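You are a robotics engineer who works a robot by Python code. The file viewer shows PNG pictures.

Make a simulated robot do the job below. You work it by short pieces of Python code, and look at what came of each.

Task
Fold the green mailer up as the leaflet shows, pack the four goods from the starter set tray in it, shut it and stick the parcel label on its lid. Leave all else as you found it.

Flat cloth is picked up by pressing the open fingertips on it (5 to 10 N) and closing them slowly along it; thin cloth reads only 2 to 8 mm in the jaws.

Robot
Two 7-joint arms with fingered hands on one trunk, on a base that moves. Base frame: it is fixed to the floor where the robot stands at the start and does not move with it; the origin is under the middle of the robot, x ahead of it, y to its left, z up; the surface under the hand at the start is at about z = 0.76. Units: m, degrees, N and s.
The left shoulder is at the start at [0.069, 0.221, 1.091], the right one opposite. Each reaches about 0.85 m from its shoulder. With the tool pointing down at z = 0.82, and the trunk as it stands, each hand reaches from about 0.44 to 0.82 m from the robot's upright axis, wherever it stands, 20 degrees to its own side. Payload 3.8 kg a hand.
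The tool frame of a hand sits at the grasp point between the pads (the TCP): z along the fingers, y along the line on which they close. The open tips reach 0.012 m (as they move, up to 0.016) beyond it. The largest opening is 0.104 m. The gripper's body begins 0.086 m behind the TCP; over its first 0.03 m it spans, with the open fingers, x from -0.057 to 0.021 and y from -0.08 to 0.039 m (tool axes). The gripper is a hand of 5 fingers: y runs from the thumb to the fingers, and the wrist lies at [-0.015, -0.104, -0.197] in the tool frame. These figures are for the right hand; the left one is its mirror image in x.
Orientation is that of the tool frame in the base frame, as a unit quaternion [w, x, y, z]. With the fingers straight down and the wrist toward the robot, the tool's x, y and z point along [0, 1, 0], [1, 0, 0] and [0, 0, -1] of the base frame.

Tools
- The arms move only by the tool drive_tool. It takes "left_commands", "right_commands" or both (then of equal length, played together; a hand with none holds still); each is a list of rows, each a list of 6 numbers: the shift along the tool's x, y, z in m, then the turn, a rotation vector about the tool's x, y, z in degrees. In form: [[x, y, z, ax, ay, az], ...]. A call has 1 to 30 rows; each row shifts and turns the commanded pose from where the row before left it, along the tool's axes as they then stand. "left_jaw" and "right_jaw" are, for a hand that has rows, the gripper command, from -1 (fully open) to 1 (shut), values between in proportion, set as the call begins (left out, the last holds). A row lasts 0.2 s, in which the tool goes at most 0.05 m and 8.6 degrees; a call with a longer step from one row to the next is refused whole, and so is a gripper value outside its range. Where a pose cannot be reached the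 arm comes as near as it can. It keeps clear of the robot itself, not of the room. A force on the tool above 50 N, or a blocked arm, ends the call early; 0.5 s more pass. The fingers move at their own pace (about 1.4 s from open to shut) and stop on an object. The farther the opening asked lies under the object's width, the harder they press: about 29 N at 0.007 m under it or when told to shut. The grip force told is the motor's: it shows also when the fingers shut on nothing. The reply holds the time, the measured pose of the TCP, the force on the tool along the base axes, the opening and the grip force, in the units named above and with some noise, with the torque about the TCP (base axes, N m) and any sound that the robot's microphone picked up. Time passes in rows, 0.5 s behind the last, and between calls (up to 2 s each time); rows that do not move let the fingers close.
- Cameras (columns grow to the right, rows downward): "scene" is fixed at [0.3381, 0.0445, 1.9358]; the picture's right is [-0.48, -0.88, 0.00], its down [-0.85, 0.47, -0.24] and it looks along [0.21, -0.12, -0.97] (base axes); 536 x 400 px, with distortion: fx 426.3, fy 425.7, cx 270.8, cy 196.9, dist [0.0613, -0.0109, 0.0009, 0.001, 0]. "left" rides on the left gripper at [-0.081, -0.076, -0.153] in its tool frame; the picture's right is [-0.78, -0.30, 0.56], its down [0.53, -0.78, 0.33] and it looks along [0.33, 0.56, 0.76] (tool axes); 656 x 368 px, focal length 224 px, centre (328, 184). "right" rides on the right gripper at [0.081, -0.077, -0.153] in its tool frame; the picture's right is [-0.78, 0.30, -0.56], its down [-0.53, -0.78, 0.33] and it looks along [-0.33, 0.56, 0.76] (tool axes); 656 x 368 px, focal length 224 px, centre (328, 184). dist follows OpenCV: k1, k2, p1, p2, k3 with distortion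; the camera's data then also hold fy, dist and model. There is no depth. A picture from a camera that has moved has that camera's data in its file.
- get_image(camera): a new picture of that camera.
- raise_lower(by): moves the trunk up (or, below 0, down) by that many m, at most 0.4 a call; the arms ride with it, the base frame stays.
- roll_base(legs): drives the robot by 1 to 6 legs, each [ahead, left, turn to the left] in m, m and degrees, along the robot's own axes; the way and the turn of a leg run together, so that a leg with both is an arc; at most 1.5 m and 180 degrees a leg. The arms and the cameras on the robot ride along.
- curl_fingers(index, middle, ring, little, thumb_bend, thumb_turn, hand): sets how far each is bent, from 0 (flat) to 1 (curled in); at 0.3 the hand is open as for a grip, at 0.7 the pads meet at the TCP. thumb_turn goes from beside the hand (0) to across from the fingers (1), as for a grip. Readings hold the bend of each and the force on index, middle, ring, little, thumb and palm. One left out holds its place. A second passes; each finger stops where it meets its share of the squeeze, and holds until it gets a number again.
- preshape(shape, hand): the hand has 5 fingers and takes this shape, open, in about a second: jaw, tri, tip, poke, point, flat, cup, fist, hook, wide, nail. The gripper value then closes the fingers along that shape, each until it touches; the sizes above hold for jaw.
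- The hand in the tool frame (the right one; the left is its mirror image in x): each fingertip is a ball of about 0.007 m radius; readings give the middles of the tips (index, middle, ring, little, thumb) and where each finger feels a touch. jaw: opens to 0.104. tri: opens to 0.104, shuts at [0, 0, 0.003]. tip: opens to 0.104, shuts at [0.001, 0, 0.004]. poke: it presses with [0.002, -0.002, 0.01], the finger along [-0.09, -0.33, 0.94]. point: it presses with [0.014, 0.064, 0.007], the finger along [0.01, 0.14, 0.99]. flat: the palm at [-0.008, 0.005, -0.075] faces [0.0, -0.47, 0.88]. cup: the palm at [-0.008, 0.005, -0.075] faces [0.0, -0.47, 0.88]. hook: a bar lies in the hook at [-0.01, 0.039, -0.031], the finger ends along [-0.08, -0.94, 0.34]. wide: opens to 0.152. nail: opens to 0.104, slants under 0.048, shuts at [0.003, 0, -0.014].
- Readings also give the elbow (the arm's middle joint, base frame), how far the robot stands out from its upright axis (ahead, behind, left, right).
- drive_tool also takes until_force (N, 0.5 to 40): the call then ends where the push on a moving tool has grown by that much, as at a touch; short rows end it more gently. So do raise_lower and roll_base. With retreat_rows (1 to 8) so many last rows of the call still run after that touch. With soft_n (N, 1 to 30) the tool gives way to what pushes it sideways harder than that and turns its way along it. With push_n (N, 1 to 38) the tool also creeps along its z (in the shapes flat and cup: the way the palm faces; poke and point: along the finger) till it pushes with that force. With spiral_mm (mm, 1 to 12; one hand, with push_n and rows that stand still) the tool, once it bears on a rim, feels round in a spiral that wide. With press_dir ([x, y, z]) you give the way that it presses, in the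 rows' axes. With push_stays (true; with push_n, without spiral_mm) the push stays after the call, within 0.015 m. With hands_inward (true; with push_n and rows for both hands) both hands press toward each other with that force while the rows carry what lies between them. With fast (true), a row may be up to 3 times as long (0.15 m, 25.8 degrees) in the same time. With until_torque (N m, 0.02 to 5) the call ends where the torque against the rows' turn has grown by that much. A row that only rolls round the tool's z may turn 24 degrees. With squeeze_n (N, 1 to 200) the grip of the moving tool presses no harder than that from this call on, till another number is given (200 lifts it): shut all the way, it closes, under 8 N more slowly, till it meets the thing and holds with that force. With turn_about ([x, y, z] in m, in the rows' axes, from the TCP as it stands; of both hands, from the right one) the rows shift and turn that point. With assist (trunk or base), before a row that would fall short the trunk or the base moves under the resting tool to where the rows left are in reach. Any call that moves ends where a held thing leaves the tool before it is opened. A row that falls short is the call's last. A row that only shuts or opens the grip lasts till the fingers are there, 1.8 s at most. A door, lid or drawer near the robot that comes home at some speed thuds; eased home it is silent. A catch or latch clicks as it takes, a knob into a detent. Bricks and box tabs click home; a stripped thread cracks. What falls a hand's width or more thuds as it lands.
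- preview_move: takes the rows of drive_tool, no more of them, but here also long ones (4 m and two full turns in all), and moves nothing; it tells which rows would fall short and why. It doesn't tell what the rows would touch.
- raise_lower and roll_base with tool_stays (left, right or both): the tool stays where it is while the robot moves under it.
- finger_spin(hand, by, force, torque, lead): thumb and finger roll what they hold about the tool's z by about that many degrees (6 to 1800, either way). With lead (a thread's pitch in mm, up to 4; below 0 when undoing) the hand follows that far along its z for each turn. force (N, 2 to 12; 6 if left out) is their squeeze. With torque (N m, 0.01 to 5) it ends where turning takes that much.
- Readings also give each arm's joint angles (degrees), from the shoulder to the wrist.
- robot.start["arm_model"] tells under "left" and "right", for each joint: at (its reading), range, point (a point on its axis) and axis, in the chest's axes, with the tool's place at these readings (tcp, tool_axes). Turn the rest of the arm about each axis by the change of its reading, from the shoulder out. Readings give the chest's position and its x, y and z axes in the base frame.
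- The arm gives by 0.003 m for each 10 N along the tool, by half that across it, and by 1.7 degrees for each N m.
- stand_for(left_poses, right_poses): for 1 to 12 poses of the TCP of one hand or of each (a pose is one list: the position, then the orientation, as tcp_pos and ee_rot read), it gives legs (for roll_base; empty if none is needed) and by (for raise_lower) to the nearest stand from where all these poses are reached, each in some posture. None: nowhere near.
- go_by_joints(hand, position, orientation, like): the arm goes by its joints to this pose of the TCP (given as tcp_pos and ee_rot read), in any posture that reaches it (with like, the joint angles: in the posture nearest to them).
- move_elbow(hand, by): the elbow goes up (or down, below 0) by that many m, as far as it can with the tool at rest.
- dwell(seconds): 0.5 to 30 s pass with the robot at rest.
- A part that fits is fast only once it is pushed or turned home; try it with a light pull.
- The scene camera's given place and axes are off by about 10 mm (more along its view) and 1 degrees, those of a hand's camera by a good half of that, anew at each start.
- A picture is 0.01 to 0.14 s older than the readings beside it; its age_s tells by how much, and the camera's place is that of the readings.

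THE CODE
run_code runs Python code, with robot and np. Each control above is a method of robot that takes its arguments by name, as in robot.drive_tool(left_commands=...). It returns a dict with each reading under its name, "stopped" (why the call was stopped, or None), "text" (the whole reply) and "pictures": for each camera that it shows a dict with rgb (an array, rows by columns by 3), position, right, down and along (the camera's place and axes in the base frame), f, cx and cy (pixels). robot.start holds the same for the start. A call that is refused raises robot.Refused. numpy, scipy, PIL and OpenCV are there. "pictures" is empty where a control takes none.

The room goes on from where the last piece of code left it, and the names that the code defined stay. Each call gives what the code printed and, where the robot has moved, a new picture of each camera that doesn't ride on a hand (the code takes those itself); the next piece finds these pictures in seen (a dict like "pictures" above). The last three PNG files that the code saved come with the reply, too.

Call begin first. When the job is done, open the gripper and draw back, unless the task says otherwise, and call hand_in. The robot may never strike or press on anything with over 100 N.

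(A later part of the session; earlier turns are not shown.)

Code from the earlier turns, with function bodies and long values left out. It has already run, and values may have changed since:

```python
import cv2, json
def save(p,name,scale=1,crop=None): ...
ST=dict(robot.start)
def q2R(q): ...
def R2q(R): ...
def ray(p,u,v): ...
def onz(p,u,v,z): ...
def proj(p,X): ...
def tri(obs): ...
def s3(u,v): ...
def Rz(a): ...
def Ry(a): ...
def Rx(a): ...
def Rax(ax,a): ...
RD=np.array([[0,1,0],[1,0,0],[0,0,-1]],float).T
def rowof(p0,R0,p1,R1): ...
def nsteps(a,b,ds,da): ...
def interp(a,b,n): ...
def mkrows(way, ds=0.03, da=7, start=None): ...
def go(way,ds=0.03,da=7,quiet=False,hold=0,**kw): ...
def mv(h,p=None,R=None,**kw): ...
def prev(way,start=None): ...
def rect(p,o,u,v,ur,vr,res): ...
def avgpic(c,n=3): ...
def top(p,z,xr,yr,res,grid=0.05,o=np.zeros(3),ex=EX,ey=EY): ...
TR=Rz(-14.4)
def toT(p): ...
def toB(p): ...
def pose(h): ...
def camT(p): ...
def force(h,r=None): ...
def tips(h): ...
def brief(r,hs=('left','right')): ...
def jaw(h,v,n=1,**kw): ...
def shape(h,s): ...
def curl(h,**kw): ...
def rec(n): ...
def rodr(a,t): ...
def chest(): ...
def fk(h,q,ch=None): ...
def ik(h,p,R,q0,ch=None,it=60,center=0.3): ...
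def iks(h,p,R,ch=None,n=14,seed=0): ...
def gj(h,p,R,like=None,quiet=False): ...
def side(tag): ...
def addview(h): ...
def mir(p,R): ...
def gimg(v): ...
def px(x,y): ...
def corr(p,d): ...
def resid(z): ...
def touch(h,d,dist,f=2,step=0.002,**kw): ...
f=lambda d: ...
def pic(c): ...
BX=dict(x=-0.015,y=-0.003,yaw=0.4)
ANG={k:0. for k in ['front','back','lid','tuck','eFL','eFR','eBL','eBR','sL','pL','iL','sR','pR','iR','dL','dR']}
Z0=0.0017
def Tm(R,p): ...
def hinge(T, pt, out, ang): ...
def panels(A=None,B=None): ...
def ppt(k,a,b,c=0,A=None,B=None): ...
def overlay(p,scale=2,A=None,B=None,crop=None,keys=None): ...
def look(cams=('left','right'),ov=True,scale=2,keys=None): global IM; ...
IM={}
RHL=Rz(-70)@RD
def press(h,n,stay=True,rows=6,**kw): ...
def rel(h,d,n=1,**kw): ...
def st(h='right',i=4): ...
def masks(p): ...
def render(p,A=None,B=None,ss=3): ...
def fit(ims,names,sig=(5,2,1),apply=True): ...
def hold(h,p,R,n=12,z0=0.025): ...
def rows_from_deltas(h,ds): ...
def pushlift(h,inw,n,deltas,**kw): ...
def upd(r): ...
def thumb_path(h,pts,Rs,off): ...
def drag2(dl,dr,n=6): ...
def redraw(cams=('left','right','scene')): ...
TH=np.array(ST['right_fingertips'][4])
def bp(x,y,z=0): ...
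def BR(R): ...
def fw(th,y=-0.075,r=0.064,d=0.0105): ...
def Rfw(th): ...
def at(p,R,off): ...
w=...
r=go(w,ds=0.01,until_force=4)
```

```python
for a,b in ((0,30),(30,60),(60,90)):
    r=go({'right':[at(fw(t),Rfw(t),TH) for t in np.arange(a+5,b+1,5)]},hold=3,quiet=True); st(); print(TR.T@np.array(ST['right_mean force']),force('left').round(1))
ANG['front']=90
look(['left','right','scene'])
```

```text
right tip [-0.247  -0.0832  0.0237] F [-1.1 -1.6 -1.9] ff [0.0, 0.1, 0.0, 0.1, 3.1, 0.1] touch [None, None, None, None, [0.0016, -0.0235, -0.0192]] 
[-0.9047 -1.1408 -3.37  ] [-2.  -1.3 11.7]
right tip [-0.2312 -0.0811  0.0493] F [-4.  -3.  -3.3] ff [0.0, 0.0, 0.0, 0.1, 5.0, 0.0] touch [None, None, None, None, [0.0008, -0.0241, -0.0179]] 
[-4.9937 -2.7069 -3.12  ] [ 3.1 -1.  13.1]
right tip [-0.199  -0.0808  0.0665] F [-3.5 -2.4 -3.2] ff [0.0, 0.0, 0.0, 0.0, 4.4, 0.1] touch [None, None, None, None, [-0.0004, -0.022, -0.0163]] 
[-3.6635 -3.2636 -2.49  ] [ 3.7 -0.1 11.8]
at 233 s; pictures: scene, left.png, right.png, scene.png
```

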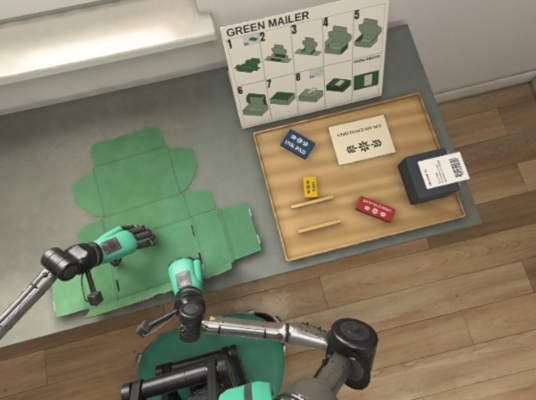

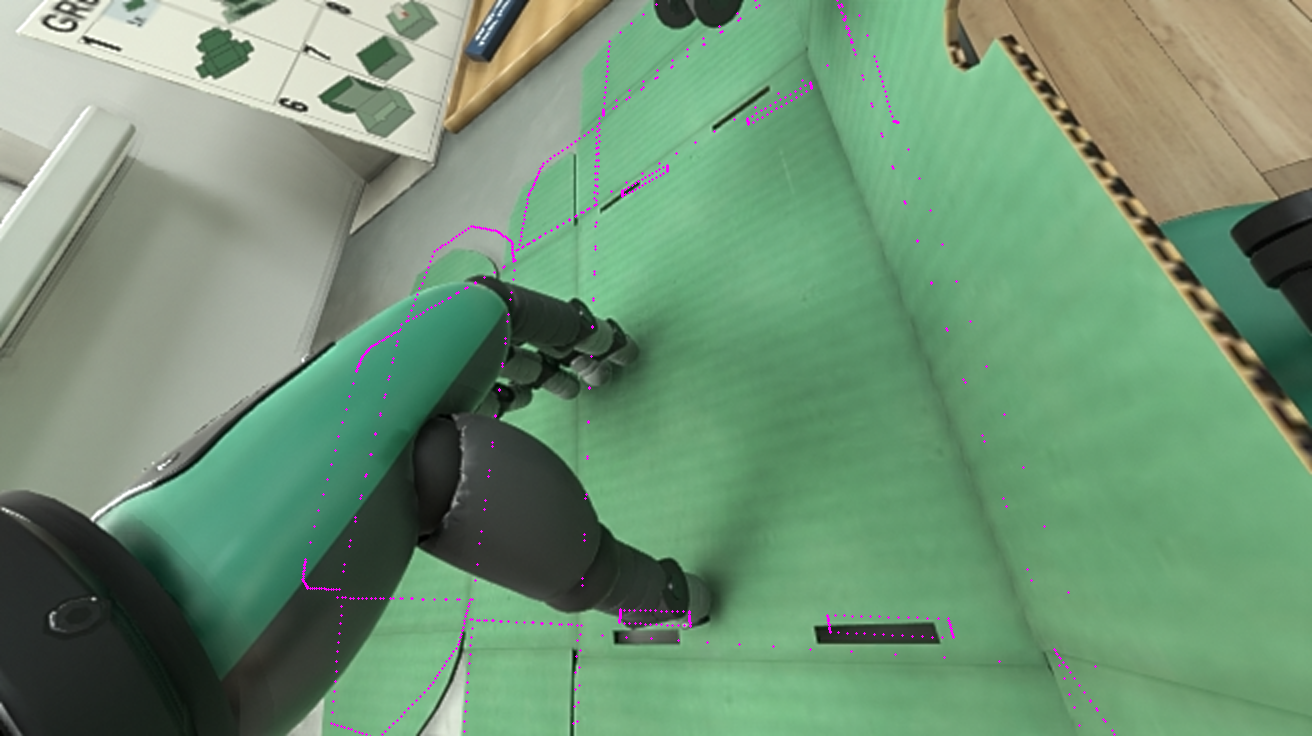

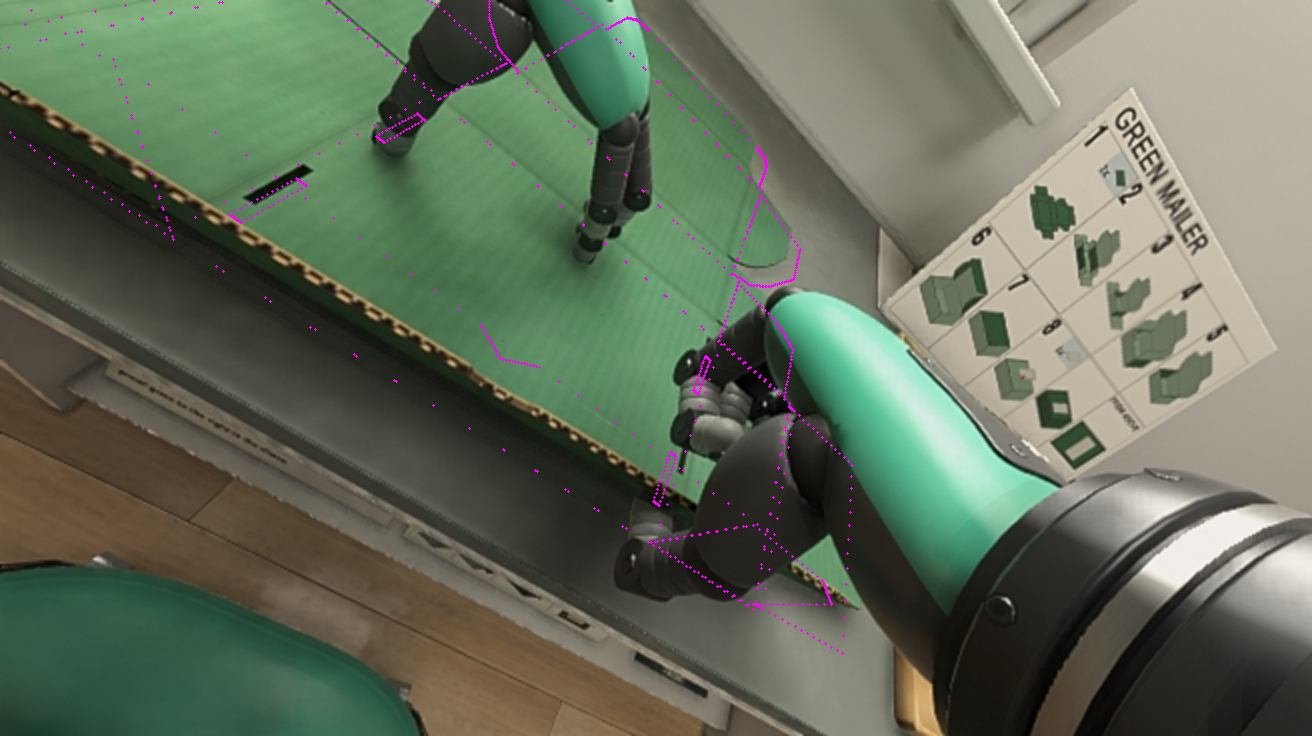

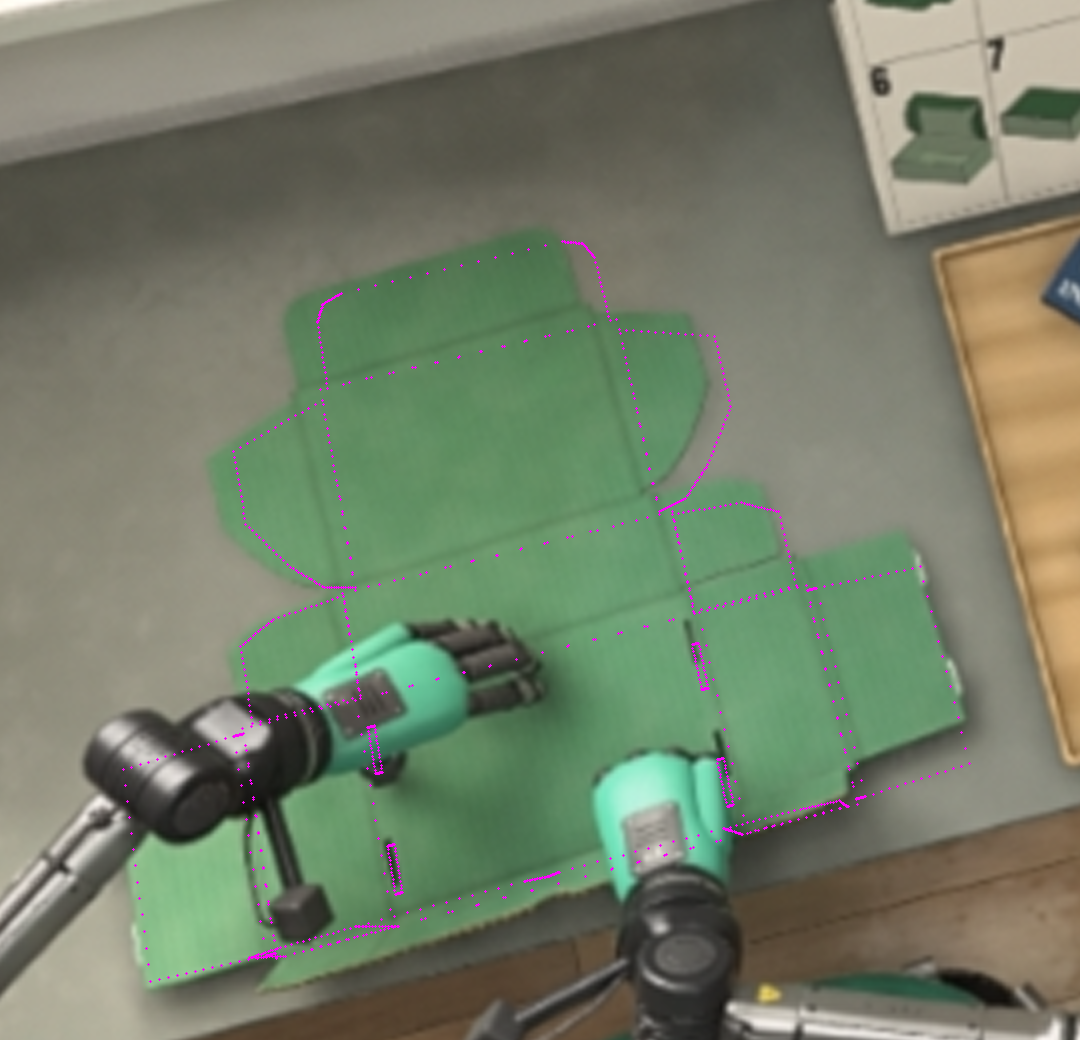

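```python
t=tips('right')[4]
r=go({'right':[at(t+[-0.03,0,-0.012],Rfw(90),TH),at(t+[-0.07,0,-0.02],Rfw(60),TH),at(t+[-0.08,-0.03,0.07],Rfw(60),TH)]},ds=0.008,quiet=True); st()
ANG['front']=35; BX['yaw']=4; BX['x']=-0.103; BX['y']=-0.001
look(['left','right','scene']); fit([IM['left'],IM['right'],IM['scene']],['x','y','yaw','front'],sig=(8,4,2,1)); redraw()
```

```text
right tip [-0.2719 -0.0967  0.0925] F [ 0.2  0.1 -0.5] ff [0.0, 0.0, 0.0, 0.1, 0.1, 0.1] touch None 
{'x': -0.0999, 'y': -0.0027, 'yaw': 4.4, 'front': 35.8}
at 237 s; pictures: scene, left.png, right.png, scene.png
```

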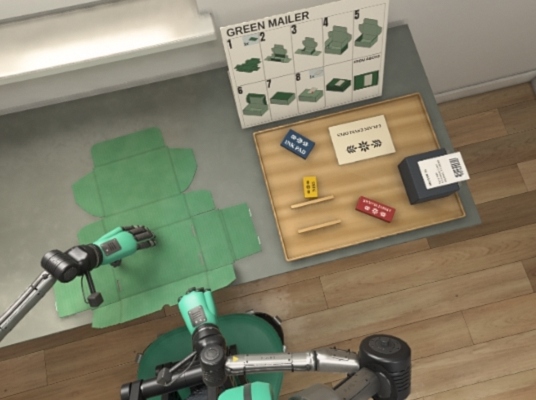

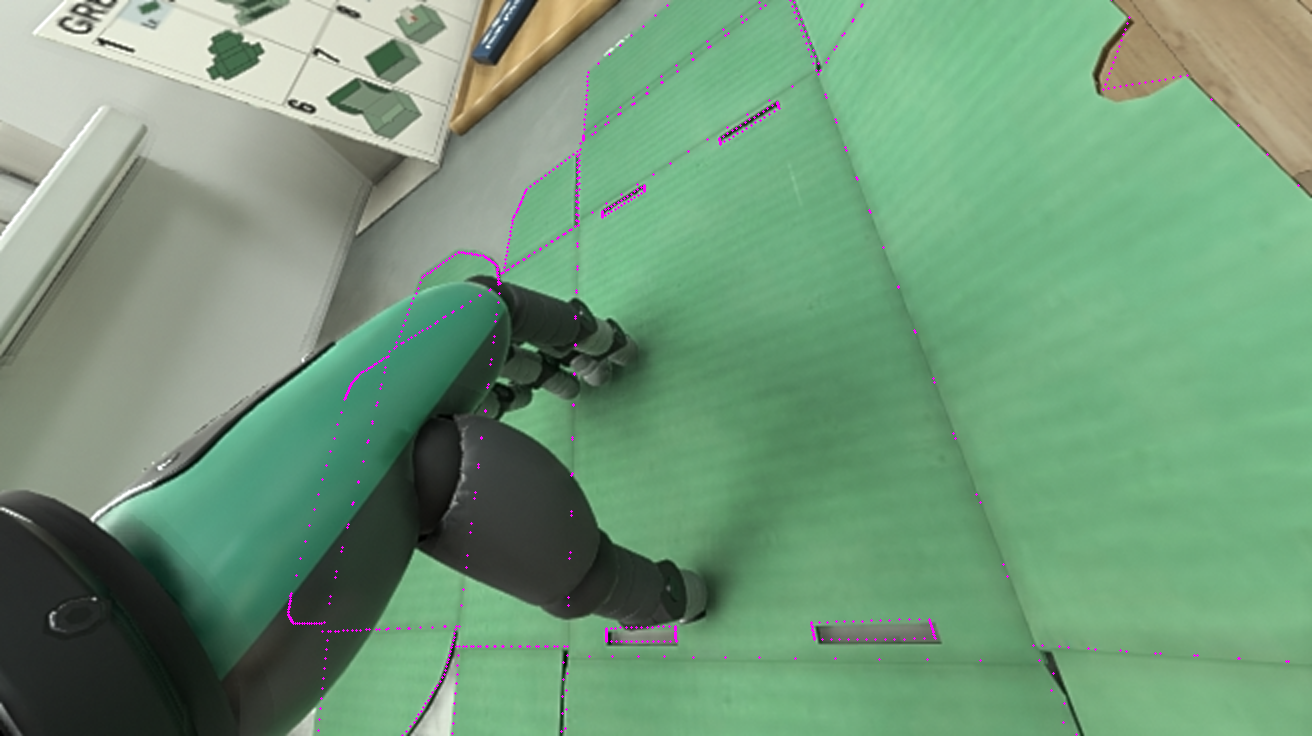

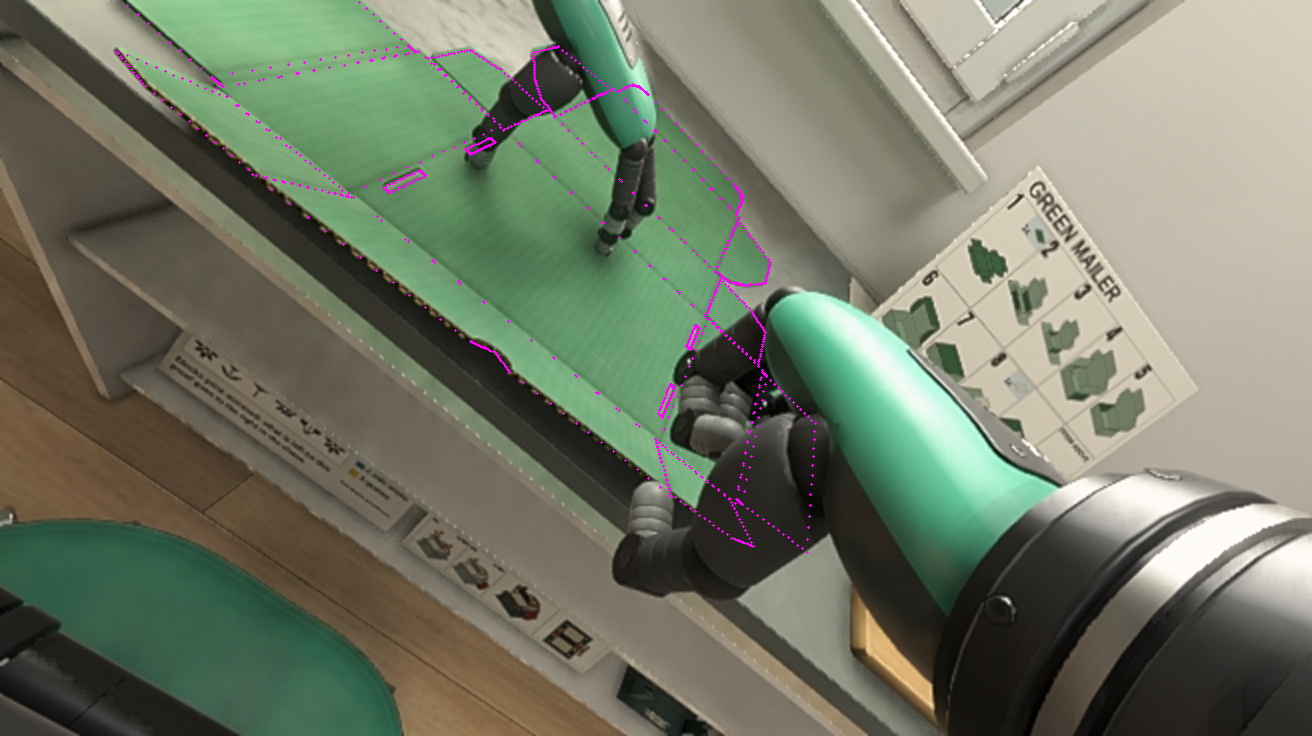

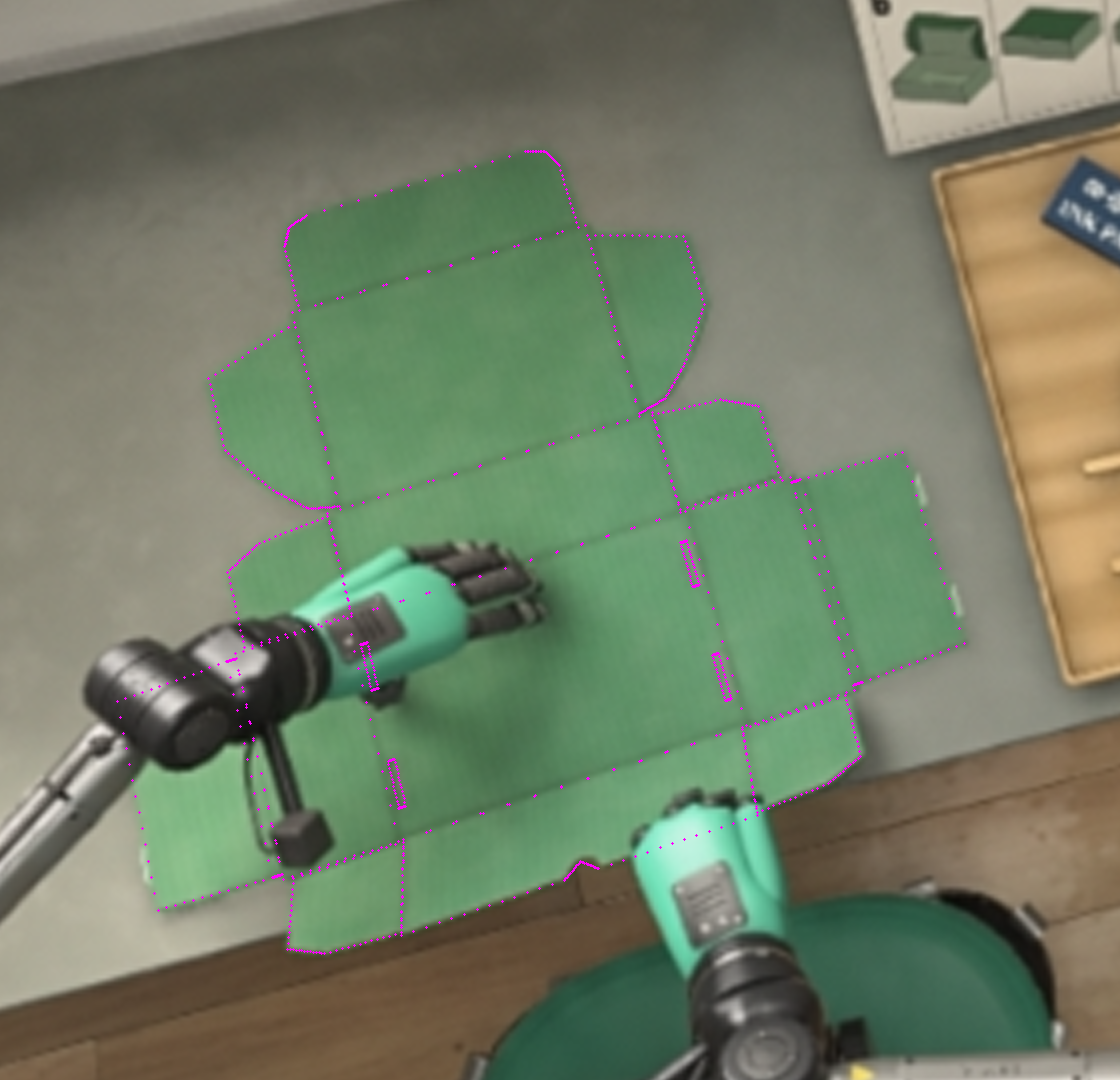

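```python
MCP=np.array([[0.009,0.030,-0.078],[-0.010,0.035,-0.083],[-0.028,0.032,-0.086],[-0.044,0.024,-0.092]])
LK=np.array([[0.046,0.024,0.017],[0.047,0.026,0.018],[0.047,0.026,0.018],[0.042,0.022,0.016]])
def finger(i,tip):
    d=np.array([tip[1]-MCP[i,1],tip[2]-MCP[i,2]]); D=np.linalg.norm(d); L=LK[i]
    best=min(np.linspace(0,1.9,60),key=lambda b:abs(np.hypot(L[0]+L[1]*np.cos(b)+L[2]*np.cos(1.8*b),L[1]*np.sin(b)+L[2]*np.sin(1.8*b))-D))
    a=np.arctan2(d[1],d[0])-np.arctan2(L[1]*np.sin(best)+L[2]*np.sin(1.8*best),L[0]+L[1]*np.cos(best)+L[2]*np.cos(1.8*best))
    p1=MCP[i,1:]+L[0]*np.array([np.cos(a),np.sin(a)]); p2=p1+L[1]*np.array([np.cos(a+best),np.sin(a+best)])
    return [MCP[i],np.r_[MCP[i,0]*.5+tip[0]*.5,p1],np.r_[MCP[i,0]*.2+tip[0]*.8,p2],np.array(tip)]
THUMBS=[([0.002,-0.026,-0.015],[0.003,-0.049,-0.052],[0.002,-0.054,-0.017]),([0,-0.06,0.002],[0.003,-0.048,-0.05],[0,-0.062,-0.018]),([0,-0.033,0.003],[0.003,-0.047,-0.047],[0,-0.047,-0.014]),([0,-0.009,0.003],[0.003,-0.035,-0.046],[0,-0.025,-0.013]),([0.006,-0.003,-0.04],[0.005,-0.05,-0.048],[0.006,-0.026,-0.019]),([0,-0.084,-0.015],[0.003,-0.045,-0.054],[0,-0.07,-0.028]),([0.045,0.054,-0.046],[0.028,0.0,-0.07],[0.04,0.032,-0.052]),([0.019,0.034,-0.0265],[0.018,-0.022,-0.048],[0.02,0.008,-0.022]),([0.031,0.031,-0.021],[0.022,0.0,-0.062],[0.028,0.025,-0.043]),([0.0025,-0.007,-0.0155],[0.003,-0.042,-0.05],[0.003,-0.034,-0.017])]
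def handmodel(h,tp=None):
    tp=np.array(ST[h+'_fingertips'] if tp is None else tp,float).copy()
    if h=='left': tp[:,0]*=-1
    S=[]
    def cap(a,b,r1,r2,n,tag):
        for t in np.linspace(0,1,n): S.append((np.array(a)*(1-t)+np.array(b)*t,r1*(1-t)+r2*t,tag))
    for i,nm in enumerate(['index','middle','ring','little']):
        f=finger(i,tp[i]); cap(f[0],f[1],.009,.008,6,nm); cap(f[1],f[2],.008,.0075,4,nm); cap(f[2],f[3],.0075,.007,3,nm+'tip')
    w=np.array([1/(np.linalg.norm(tp[4]-t[0])+1e-3)**3 for t in THUMBS]); w/=w.sum()
    m=sum(a*np.array(t[1]) for a,t in zip(w,THUMBS)); ip=sum(a*np.array(t[2]) for a,t in zip(w,THUMBS))
    cap([0.005,-0.035,-0.09],m,.016,.013,5,'thumb'); cap(m,ip,.011,.009,5,'thumb'); cap(ip,tp[4],.009,.008,4,'thumbtip')
    for x in (0.006,-0.01,-0.026,-0.041): cap([x,0.022,-0.089],[-0.015+(x+0.017)*0.7,-0.05,-0.128],.016,.02,6,'palm')
    cap([-0.015,-0.06,-0.138],[-0.015,-0.104,-0.197],.033,.045,4,'wrist')
    cap([0.015,-0.072,-0.153],[0.07,-0.08,-0.16],.007,.007,5,'rod'); S.append((np.array([0.086,-0.085,-0.164]),.022,'cam'))
    P=np.array([s[0] for s in S]); 
    if h=='left': P[:,0]*=-1
    return P,np.array([s[1] for s in S]),np.array([s[2] for s in S])
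def poly_dist(X,T,poly):
    L=(X-T[:3,3])@T[:3,:3]; V=np.array(poly); n=len(V); d2=np.full(len(X),1e9); ins=np.zeros(len(X),bool)
    for i in range(n):
        a,b=V[i],V[(i+1)%n]; t=np.clip((L[:,:2]-a)@(b-a)/((b-a)@(b-a)),0,1)
        d2=np.minimum(d2,((L[:,:2]-a-t[:,None]*(b-a))**2).sum(1))
        c=((a[1]>L[:,1])!=(b[1]>L[:,1]))&(L[:,0]<(b[0]-a[0])*(L[:,1]-a[1])/(b[1]-a[1]+1e-12)+a[0]); ins^=c
    return np.sqrt(np.where(ins,0,d2)+L[:,2]**2)
def clear(hm,p,R,A=None,B=None,thr=0.01,other=None,Tpre=None):
    X=hm[0]@R.T+p; out=[]
    for k,(T,poly) in panels(A,B).items():
        if k.startswith('slot'): continue
        d=poly_dist(X,T if Tpre is None else Tpre@T,poly)-hm[1]-0.0008
        for tag in set(hm[2][d<thr]): out.append((round(float(d[hm[2]==tag].min())*1000),k,str(tag)))
    d=np.where(X[:,0]>-0.25,X[:,2]-hm[1]-0.001,1)
    for tag in set(hm[2][d<thr]): out.append((round(float(d[hm[2]==tag].min())*1000),'table',str(tag)))
    if other is not None:
        Y=other[0][0]@other[2].T+other[1]; D=np.linalg.norm(X[:,None]-Y[None],axis=2)-hm[1][:,None]-other[0][1][None]
        i,j=np.unravel_index(D.argmin(),D.shape)
        if D.min()<0.04: out.append((round(float(D.min())*1000),'other:'+other[0][2][j],str(hm[2][i])))
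    return sorted(out)
def mirtips(t): t=np.array(t,float).copy(); t[:,0]*=-1; return t
def ikpath(h,way,q0=None,ch=None):
    q=np.array(ST[h+'_joint angles'] if q0 is None else q0,float); out=[]
    for p_,R_ in way:
        q,e,mg,P=ik(h,np.array(p_,float),R_,q,ch,it=30); out.append((q.round().astype(int).tolist(),round(e,4),round(mg),P[3].round(2).tolist()))
    return out
im=IM['right'].copy(); hm=handmodel('left'); p_,R_=pose('left'); im2=cv2.resize(IM['right']['rgb'],None,fx=2,fy=2)
for X,r_ in zip(hm[0]@R_.T+p_,hm[1]):
    u,v=proj(IM['right'],X)[0]*2; cv2.circle(im2,(int(u),int(v)),int(r_*448/((X-IM['right']['position'])@IM['right']['along'])),(255,255,0),1)
save(im2,'a.png')
def Rhand(phi,dip=10):
    f=np.radians(phi); y=np.array([np.sin(f),0,-np.cos(f)]); z=np.array([0,-1.,0]); R=np.array([np.cross(y,z),y,z]).T
    return BR(Rx(dip)@R)
tl=mirtips([[0.006,0.059,0.003],[-0.011,0.059,0.004],[-0.028,0.06,0],[-0.038,-0.008,-0.06],[0.006,-0.003,-0.04]])
hmL=handmodel('left',tl); MID=tl[1]
def lidcontact(th,lead,a=0.075,y=0.105): return ppt('lid',a,y,-0.0085,A={'back':th,'lid':lead})
way=[]
for th,ld in ((22,8),(40,12),(60,15),(80,15),(100,15),(122,15)):
    phi=np.interp(th,[22,122],[55,105]); w_=at(lidcontact(th,ld),Rhand(phi,5),MID); way.append(w_)
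    print(th,clear(hmL,*w_,A={'back':th,'lid':ld},thr=0.006))
for s_ in iks('left',*way[0]): print(s_[0].round(),s_[1])
for o in ikpath('left',way,iks('left',*way[0])[0][0]): print(o)
```

```text
22 [(-8, 'dL', 'indextip'), (-8, 'dL', 'middle'), (-8, 'dL', 'ring'), (-7, 'lid', 'indextip'), (-6, 'dL', 'index'), (-2, 'dL', 'middletip'), (1, 'lid', 'middletip'), (4, 'dL', 'ringtip')]
40 [(-9, 'dL', 'middle'), (-8, 'dL', 'index'), (-7, 'dL', 'ring'), (-6, 'dL', 'indextip'), (-3, 'lid', 'indextip'), (-2, 'dL', 'middletip'), (1, 'dL', 'ringtip'), (1, 'lid', 'middletip'), (6, 'lid', 'ringtip')]
60 [(-8, 'dL', 'index'), (-8, 'dL', 'ring'), (-7, 'dL', 'middle'), (-2, 'dL', 'indextip'), (-2, 'dL', 'ringtip'), (-1, 'dL', 'middletip'), (1, 'lid', 'indextip'), (1, 'lid', 'middletip'), (2, 'lid', 'ringtip')]
80 [(-9, 'dL', 'index'), (-9, 'dL', 'middle'), (-9, 'dL', 'ring'), (-4, 'dL', 'ringtip'), (0, 'dL', 'middletip'), (0, 'lid', 'ringtip'), (1, 'lid', 'middletip'), (2, 'dL', 'indextip'), (4, 'lid', 'indextip')]
100 [(-8, 'dL', 'index'), (-8, 'dL', 'middle'), (-8, 'dL', 'ring'), (-6, 'dL', 'ringtip'), (-2, 'lid', 'ringtip'), (0, 'dL', 'middletip'), (1, 'lid', 'middletip'), (5, 'dL', 'indextip')]
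122 [(-8, 'dL', 'middle'), (-8, 'dL', 'ring'), (-8, 'dL', 'ringtip'), (-4, 'dL', 'index'), (-3, 'lid', 'ringtip'), (1, 'dL', 'middletip'), (1, 'lid', 'middletip')]
[ 26.  25. -21.  69.  92. -46.  43.] 48.44560511302741
[  26.   26.  -23.   69.  -87.   45. -137.] 34.92781843539015
[  81.   40. -126.   69. -134.  -28.  -26.] 20.75628669779823
[  80.   41. -124.   69.   43.   27.  155.] 16.50902755930312
[ 90. -13. 145.  69. 135.  76. 154.] 1.8310618166239578
([25, 23, -17, 69, 88, -48, 43], np.float64(0.0), 46, [-0.37, 0.32, 0.22])
([15, 24, -12, 85, 87, -46, 41], np.float64(0.0), 47, [-0.41, 0.33, 0.21])
([3, 24, -6, 99, 89, -44, 32], np.float64(0.0), 45, [-0.47, 0.33, 0.19])
([-9, 19, 0, 107, 94, -45, 15], np.float64(0.0), 37, [-0.52, 0.31, 0.19])
([-18, 12, 5, 110, 102, -50, -7], np.float64(0.0), 34, [-0.57, 0.28, 0.19])
([-24, 5, 9, 105, 112, -59, -33], np.float64(0.0), 28, [-0.6, 0.25, 0.19])
at 237 s; pictures: a.png
```

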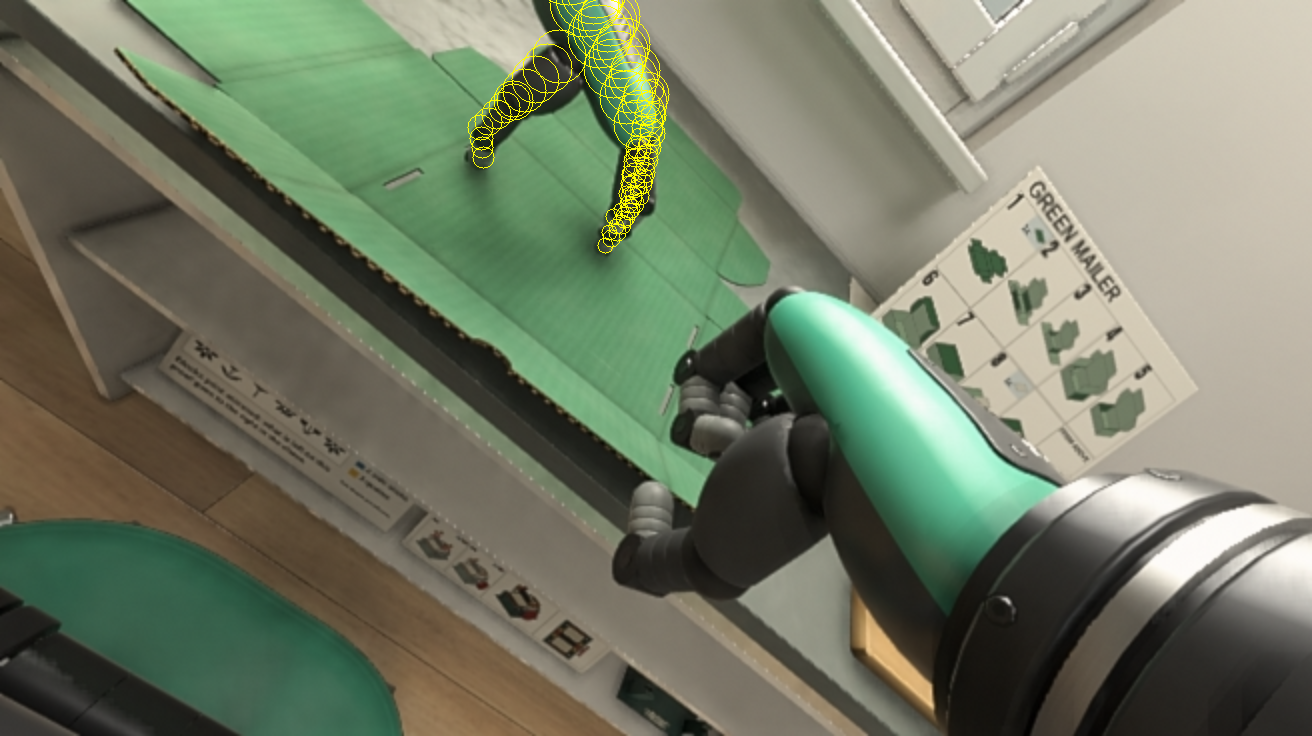

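```python
go({'left':[(pose('left')[0]+[0,0,0.06],None),(bp(0.03,0.24,0.13),RHL)]},quiet=True)
jaw('left',0.05)
hmL=handmodel('left'); MID=np.array(ST['left_fingertips'][1]); print(MID)
way=[]
for th,ld in ((22,8),(40,12),(60,15),(80,15),(100,15),(122,15)):
    phi=np.interp(th,[22,122],[50,115]); w_=at(lidcontact(th,ld,y=0.108),Rhand(phi,5),MID); way.append(w_)
    print(th,clear(hmL,*w_,A={'back':th,'lid':ld},thr=0.006))
p_,R_=way[0]
pre=(p_+BR(np.eye(3))@[0,0.11,0.02],R_)
r=prev({'left':[pre]})
if 'every row is in reach' in r['text']: go({'left':[pre]})
shape('right','flat'); curl('right',index=0.1,middle=0.0,ring=0.0,little=0.25); rec('hold')
hmR=handmodel('right'); IDX=np.array(ST['right_fingertips'][0])
RH=BR(Rz(15)@RD)
wr=at(bp(0.0,0.02,0.0095),RH,IDX)
print(clear(hmR,*wr,thr=0.012)); print(clear(hmR,*wr,A={'back':122,'lid':15},thr=0.012,other=(hmL,*way[-1])))
print(prev({'right':[wr]})['text'])
```

```text
[0.0112 0.0313 0.0042]
22 [(-9, 'dL', 'index'), (-5, 'dL', 'indextip'), (-5, 'lid', 'indextip'), (1, 'dL', 'middletip'), (1, 'lid', 'middletip'), (2, 'dL', 'middle'), (5, 'dL', 'little')]
40 [(-4, 'dL', 'index'), (-2, 'dL', 'indextip'), (-2, 'lid', 'indextip'), (1, 'dL', 'little'), (1, 'dL', 'middletip'), (1, 'lid', 'middletip'), (4, 'dL', 'littletip'), (4, 'dL', 'middle'), (4, 'dL', 'ringtip')]
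60 [(-2, 'dL', 'little'), (0, 'dL', 'littletip'), (1, 'dL', 'indextip'), (1, 'dL', 'middletip'), (1, 'lid', 'indextip'), (1, 'lid', 'middletip'), (2, 'dL', 'index'), (2, 'dL', 'ringtip'), (4, 'lid', 'ringtip')]
80 [(-5, 'dL', 'little'), (-3, 'dL', 'littletip'), (0, 'dL', 'ringtip'), (1, 'dL', 'middletip'), (1, 'lid', 'middletip'), (3, 'dL', 'indextip'), (3, 'lid', 'indextip'), (3, 'lid', 'ringtip'), (6, 'dL', 'index')]
100 [(-7, 'dL', 'little'), (-6, 'dL', 'littletip'), (-2, 'dL', 'ringtip'), (1, 'dL', 'middletip'), (1, 'lid', 'middletip'), (1, 'lid', 'ringtip'), (5, 'dL', 'indextip'), (5, 'lid', 'indextip'), (6, 'dL', 'ring')]
122 [(-8, 'dL', 'little'), (-8, 'dL', 'littletip'), (-4, 'dL', 'ringtip'), (0, 'lid', 'ringtip'), (1, 'dL', 'middletip'), (1, 'lid', 'middletip'), (4, 'dL', 'ring')]
every row is in reach
left fingertips at the last pose, as now bent (base frame): [[0.84, 0.433, 0.852], [0.829, 0.436, 0.839], [0.821, 0.443, 0.826], [0.815, 0.457, 0.815], [0.788, 0.44, 0.888]]
left p [0.0815 0.2301 0.1079] F [-0.1  0.3  0.6] w 0.049 g 0.1 ff [0.0, 0.1, 0.0, 0.0, 0.1, 0.1] j [45, 43, -52, 53, 133, -48, 29]
hold [0.1, 0.0, 0.0, 0.29, 0.7, 0.0] 0.0391 [[0.0091, 0.0844, -0.013], [-0.0111, 0.1061, -0.0186], [-0.0339, 0.0974, -0.0246], [-0.0479, 0.0561, -0.0192], [0.0398, 0.0562, -0.0471]]
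[(0, 'base', 'indextip'), (1, 'table', 'indextip'), (6, 'base', 'littletip'), (6, 'base', 'middletip'), (7, 'table', 'middletip'), (8, 'table', 'littletip'), (12, 'base', 'ringtip')]
[(0, 'base', 'indextip'), (1, 'table', 'indextip'), (6, 'base', 'littletip'), (6, 'base', 'middletip'), (7, 'table', 'middletip'), (8, 'table', 'littletip'), (12, 'base', 'ringtip'), (12, 'tuck', 'wrist')]
every row is in reach
right fingertips at the last pose, as now bent (base frame): [[0.583, 0.282, 0.77], [0.606, 0.263, 0.776], [0.599, 0.24, 0.781], [0.559, 0.222, 0.776], [0.551, 0.309, 0.804]]
every row is in reach
right fingertips at the last pose, as now bent (base frame): [[0.583, 0.282, 0.77], [0.606, 0.263, 0.776], [0.599, 0.24, 0.781], [0.559, 0.222, 0.776], [0.551, 0.309, 0.804]]
at 247 s; pictures: scene
```

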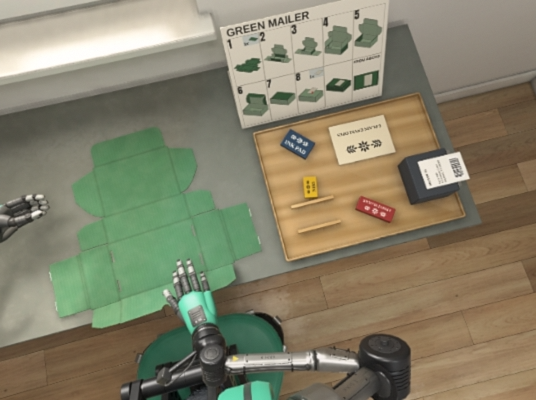

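```python
curl('left',little=0.95); hmL=handmodel('left')
shape('right','poke'); PK=np.array(ST['right_fingertips'][0]); hmP=handmodel('right')
def seesaw(th,r=0.058,y=-0.035): return ppt('front',r,y,0.0085,A={'front':th})
Rs=BR(Rz(25)@Ry(10)@RD)
w=[at(seesaw(36)+[0,0,0.05],Rs,PK),at(seesaw(36)+[0,0,0.006],Rs,PK)]
print(clear(hmP,*w[1])); print(ppt('front',0.058,-0.035,A={'front':0}))
r=prev({'right':w+[at(seesaw(3),Rs,PK)]}); assert 'every row is in reach' in r['text']
go({'right':w},quiet=True)
r=go({'right':[at(seesaw(t),Rs,PK) for t in (33,30,27,24,21,18,15,12,9,6,4)]},hold=2,until_force=6); st('right',0)
look(['left','right','scene'],ov=False)
```

```text
[(6, 'front', 'indextip')]
[-0.2372  0.0217  0.0017]
every row is in reach
right fingertips at the last pose, as now bent (base frame): [[0.453, 0.319, 0.774], [0.457, 0.309, 0.822], [0.46, 0.293, 0.83], [0.461, 0.28, 0.834], [0.455, 0.33, 0.815]]
right p [-0.2358  0.0196  0.0207] F [ 0.6 -0.2  1.7] w 0.0004 g 0.0 ff [2.1, 0.0, 0.0, 0.1, 0.0, 0.0] j [26, 29, -72, 120, 10, -78, 47]
right tip [-0.2386  0.0214  0.0183] F [ 0.6 -0.2  1.7] ff [2.1, 0.0, 0.0, 0.1, 0.0, 0.0] touch [[0.0047, 0.0022, 0.0104], None, None, None, None]
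at 254 s; pictures: scene, left.png, right.png, scene.png
```

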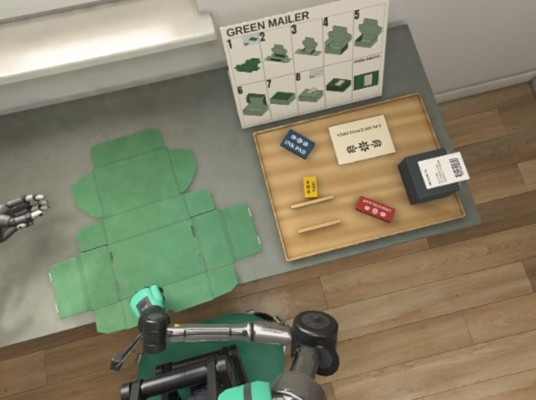

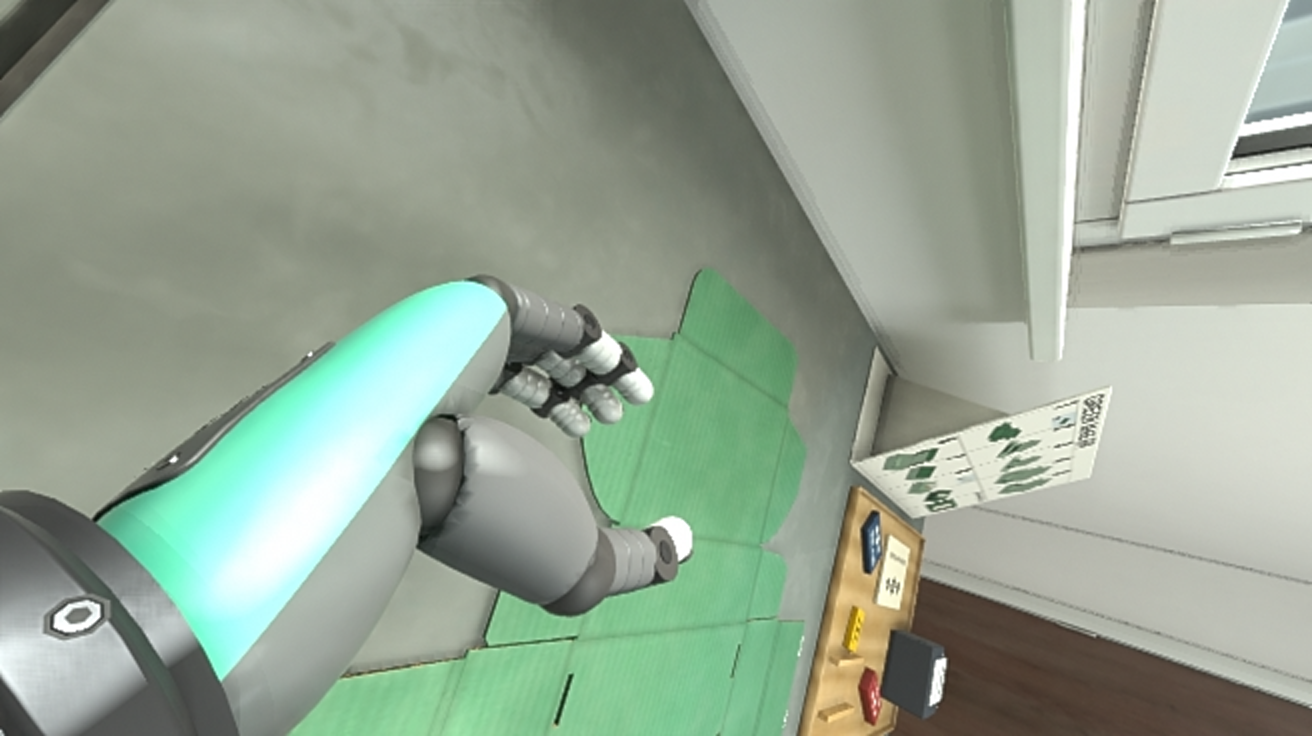

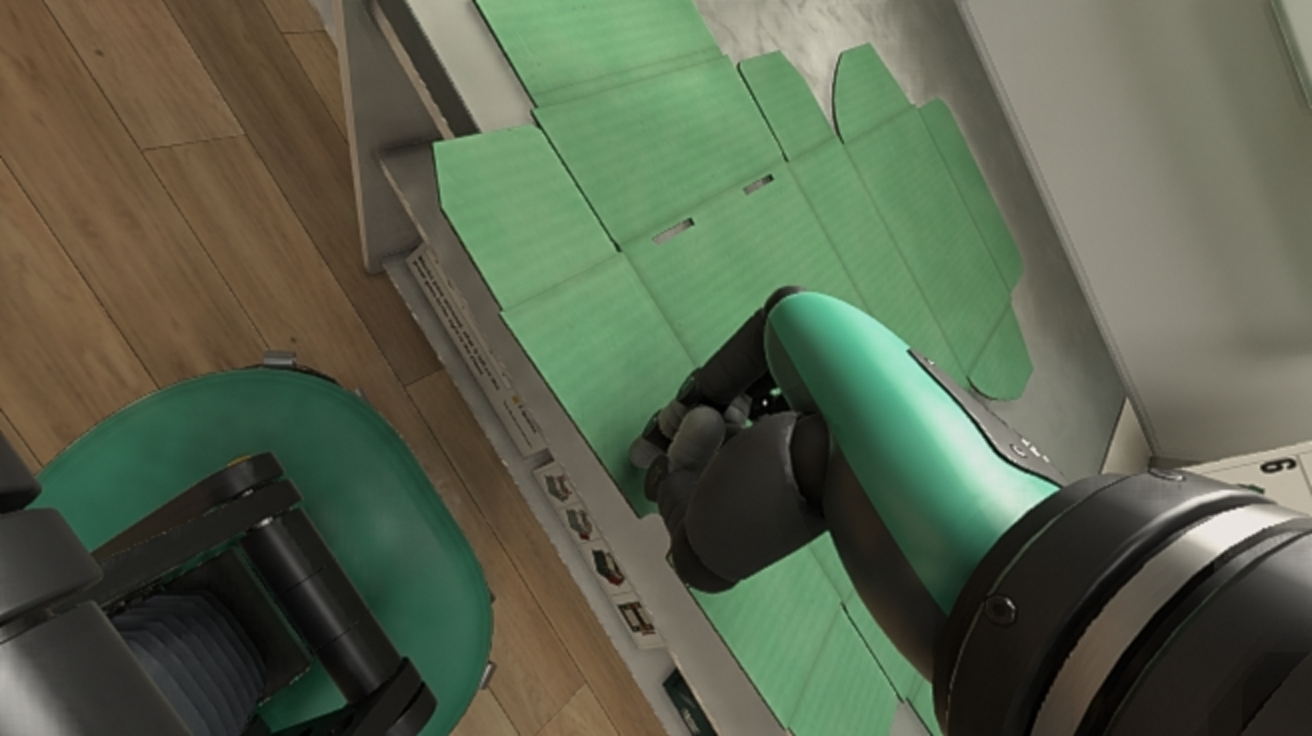

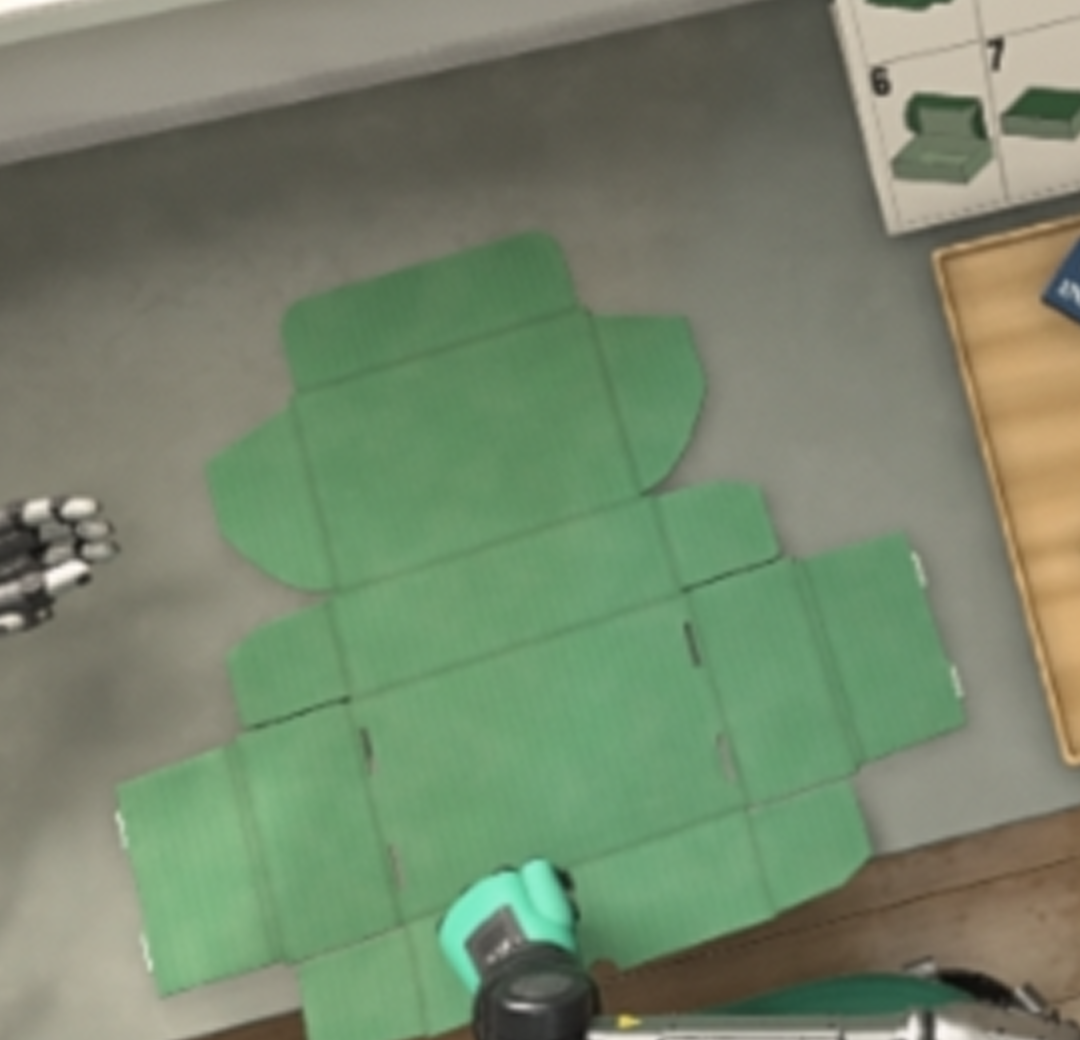

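```python
import inspect
BX['pitch']=0.; BX['roll']=0.
_panels=panels
def panels(A=None,B=None):
    Bq={**BX,**(B or {})}; P=_panels(A,B)
    if Bq['pitch'] or Bq['roll']:
        T0=P['base'][0]; M=T0@Tm(np.eye(3),[-.077,0,0])@Tm(Ry(-Bq['pitch'])@Rx(Bq['roll']),[0,0,0])@Tm(np.eye(3),[.077,0,0])@np.linalg.inv(T0)
        P={k:(M@T,poly) for k,(T,poly) in P.items()}
    return P
BX['pitch']=5; ANG['front']=14
fit([IM['left'],IM['right'],IM['scene']],['x','y','yaw','front','pitch','back','lid','sL','sR'],sig=(6,3,2,1)); redraw()
for k,a in (('back',0),('lid',0),('lid',0.075),('lid',0.149),('tuck',0.068)): print(k,a,ppt(k,a,0.1))
print(ppt('iL',0.073,0.07),ppt('iL',0.073,-0.07))
```

```text
{'x': -0.102, 'y': -0.0025, 'yaw': 4.7, 'front': 12.2, 'pitch': 2.5, 'back': -4.7, 'lid': 1.3, 'sL': -0.8, 'sR': 1.0}
back 0 [-0.0336  0.1035  0.0084]
lid 0 [0.0411 0.1096 0.0055]
lid 0.075 [0.1159 0.1157 0.0044]
lid 0.149 [0.1896 0.1218 0.0032]
tuck 0.068 [0.2574 0.1273 0.0022]
[-0.194   0.2639 -0.    ] [-0.0546  0.2753  0.006 ]
at 254 s; pictures: left.png, right.png, scene.png
```

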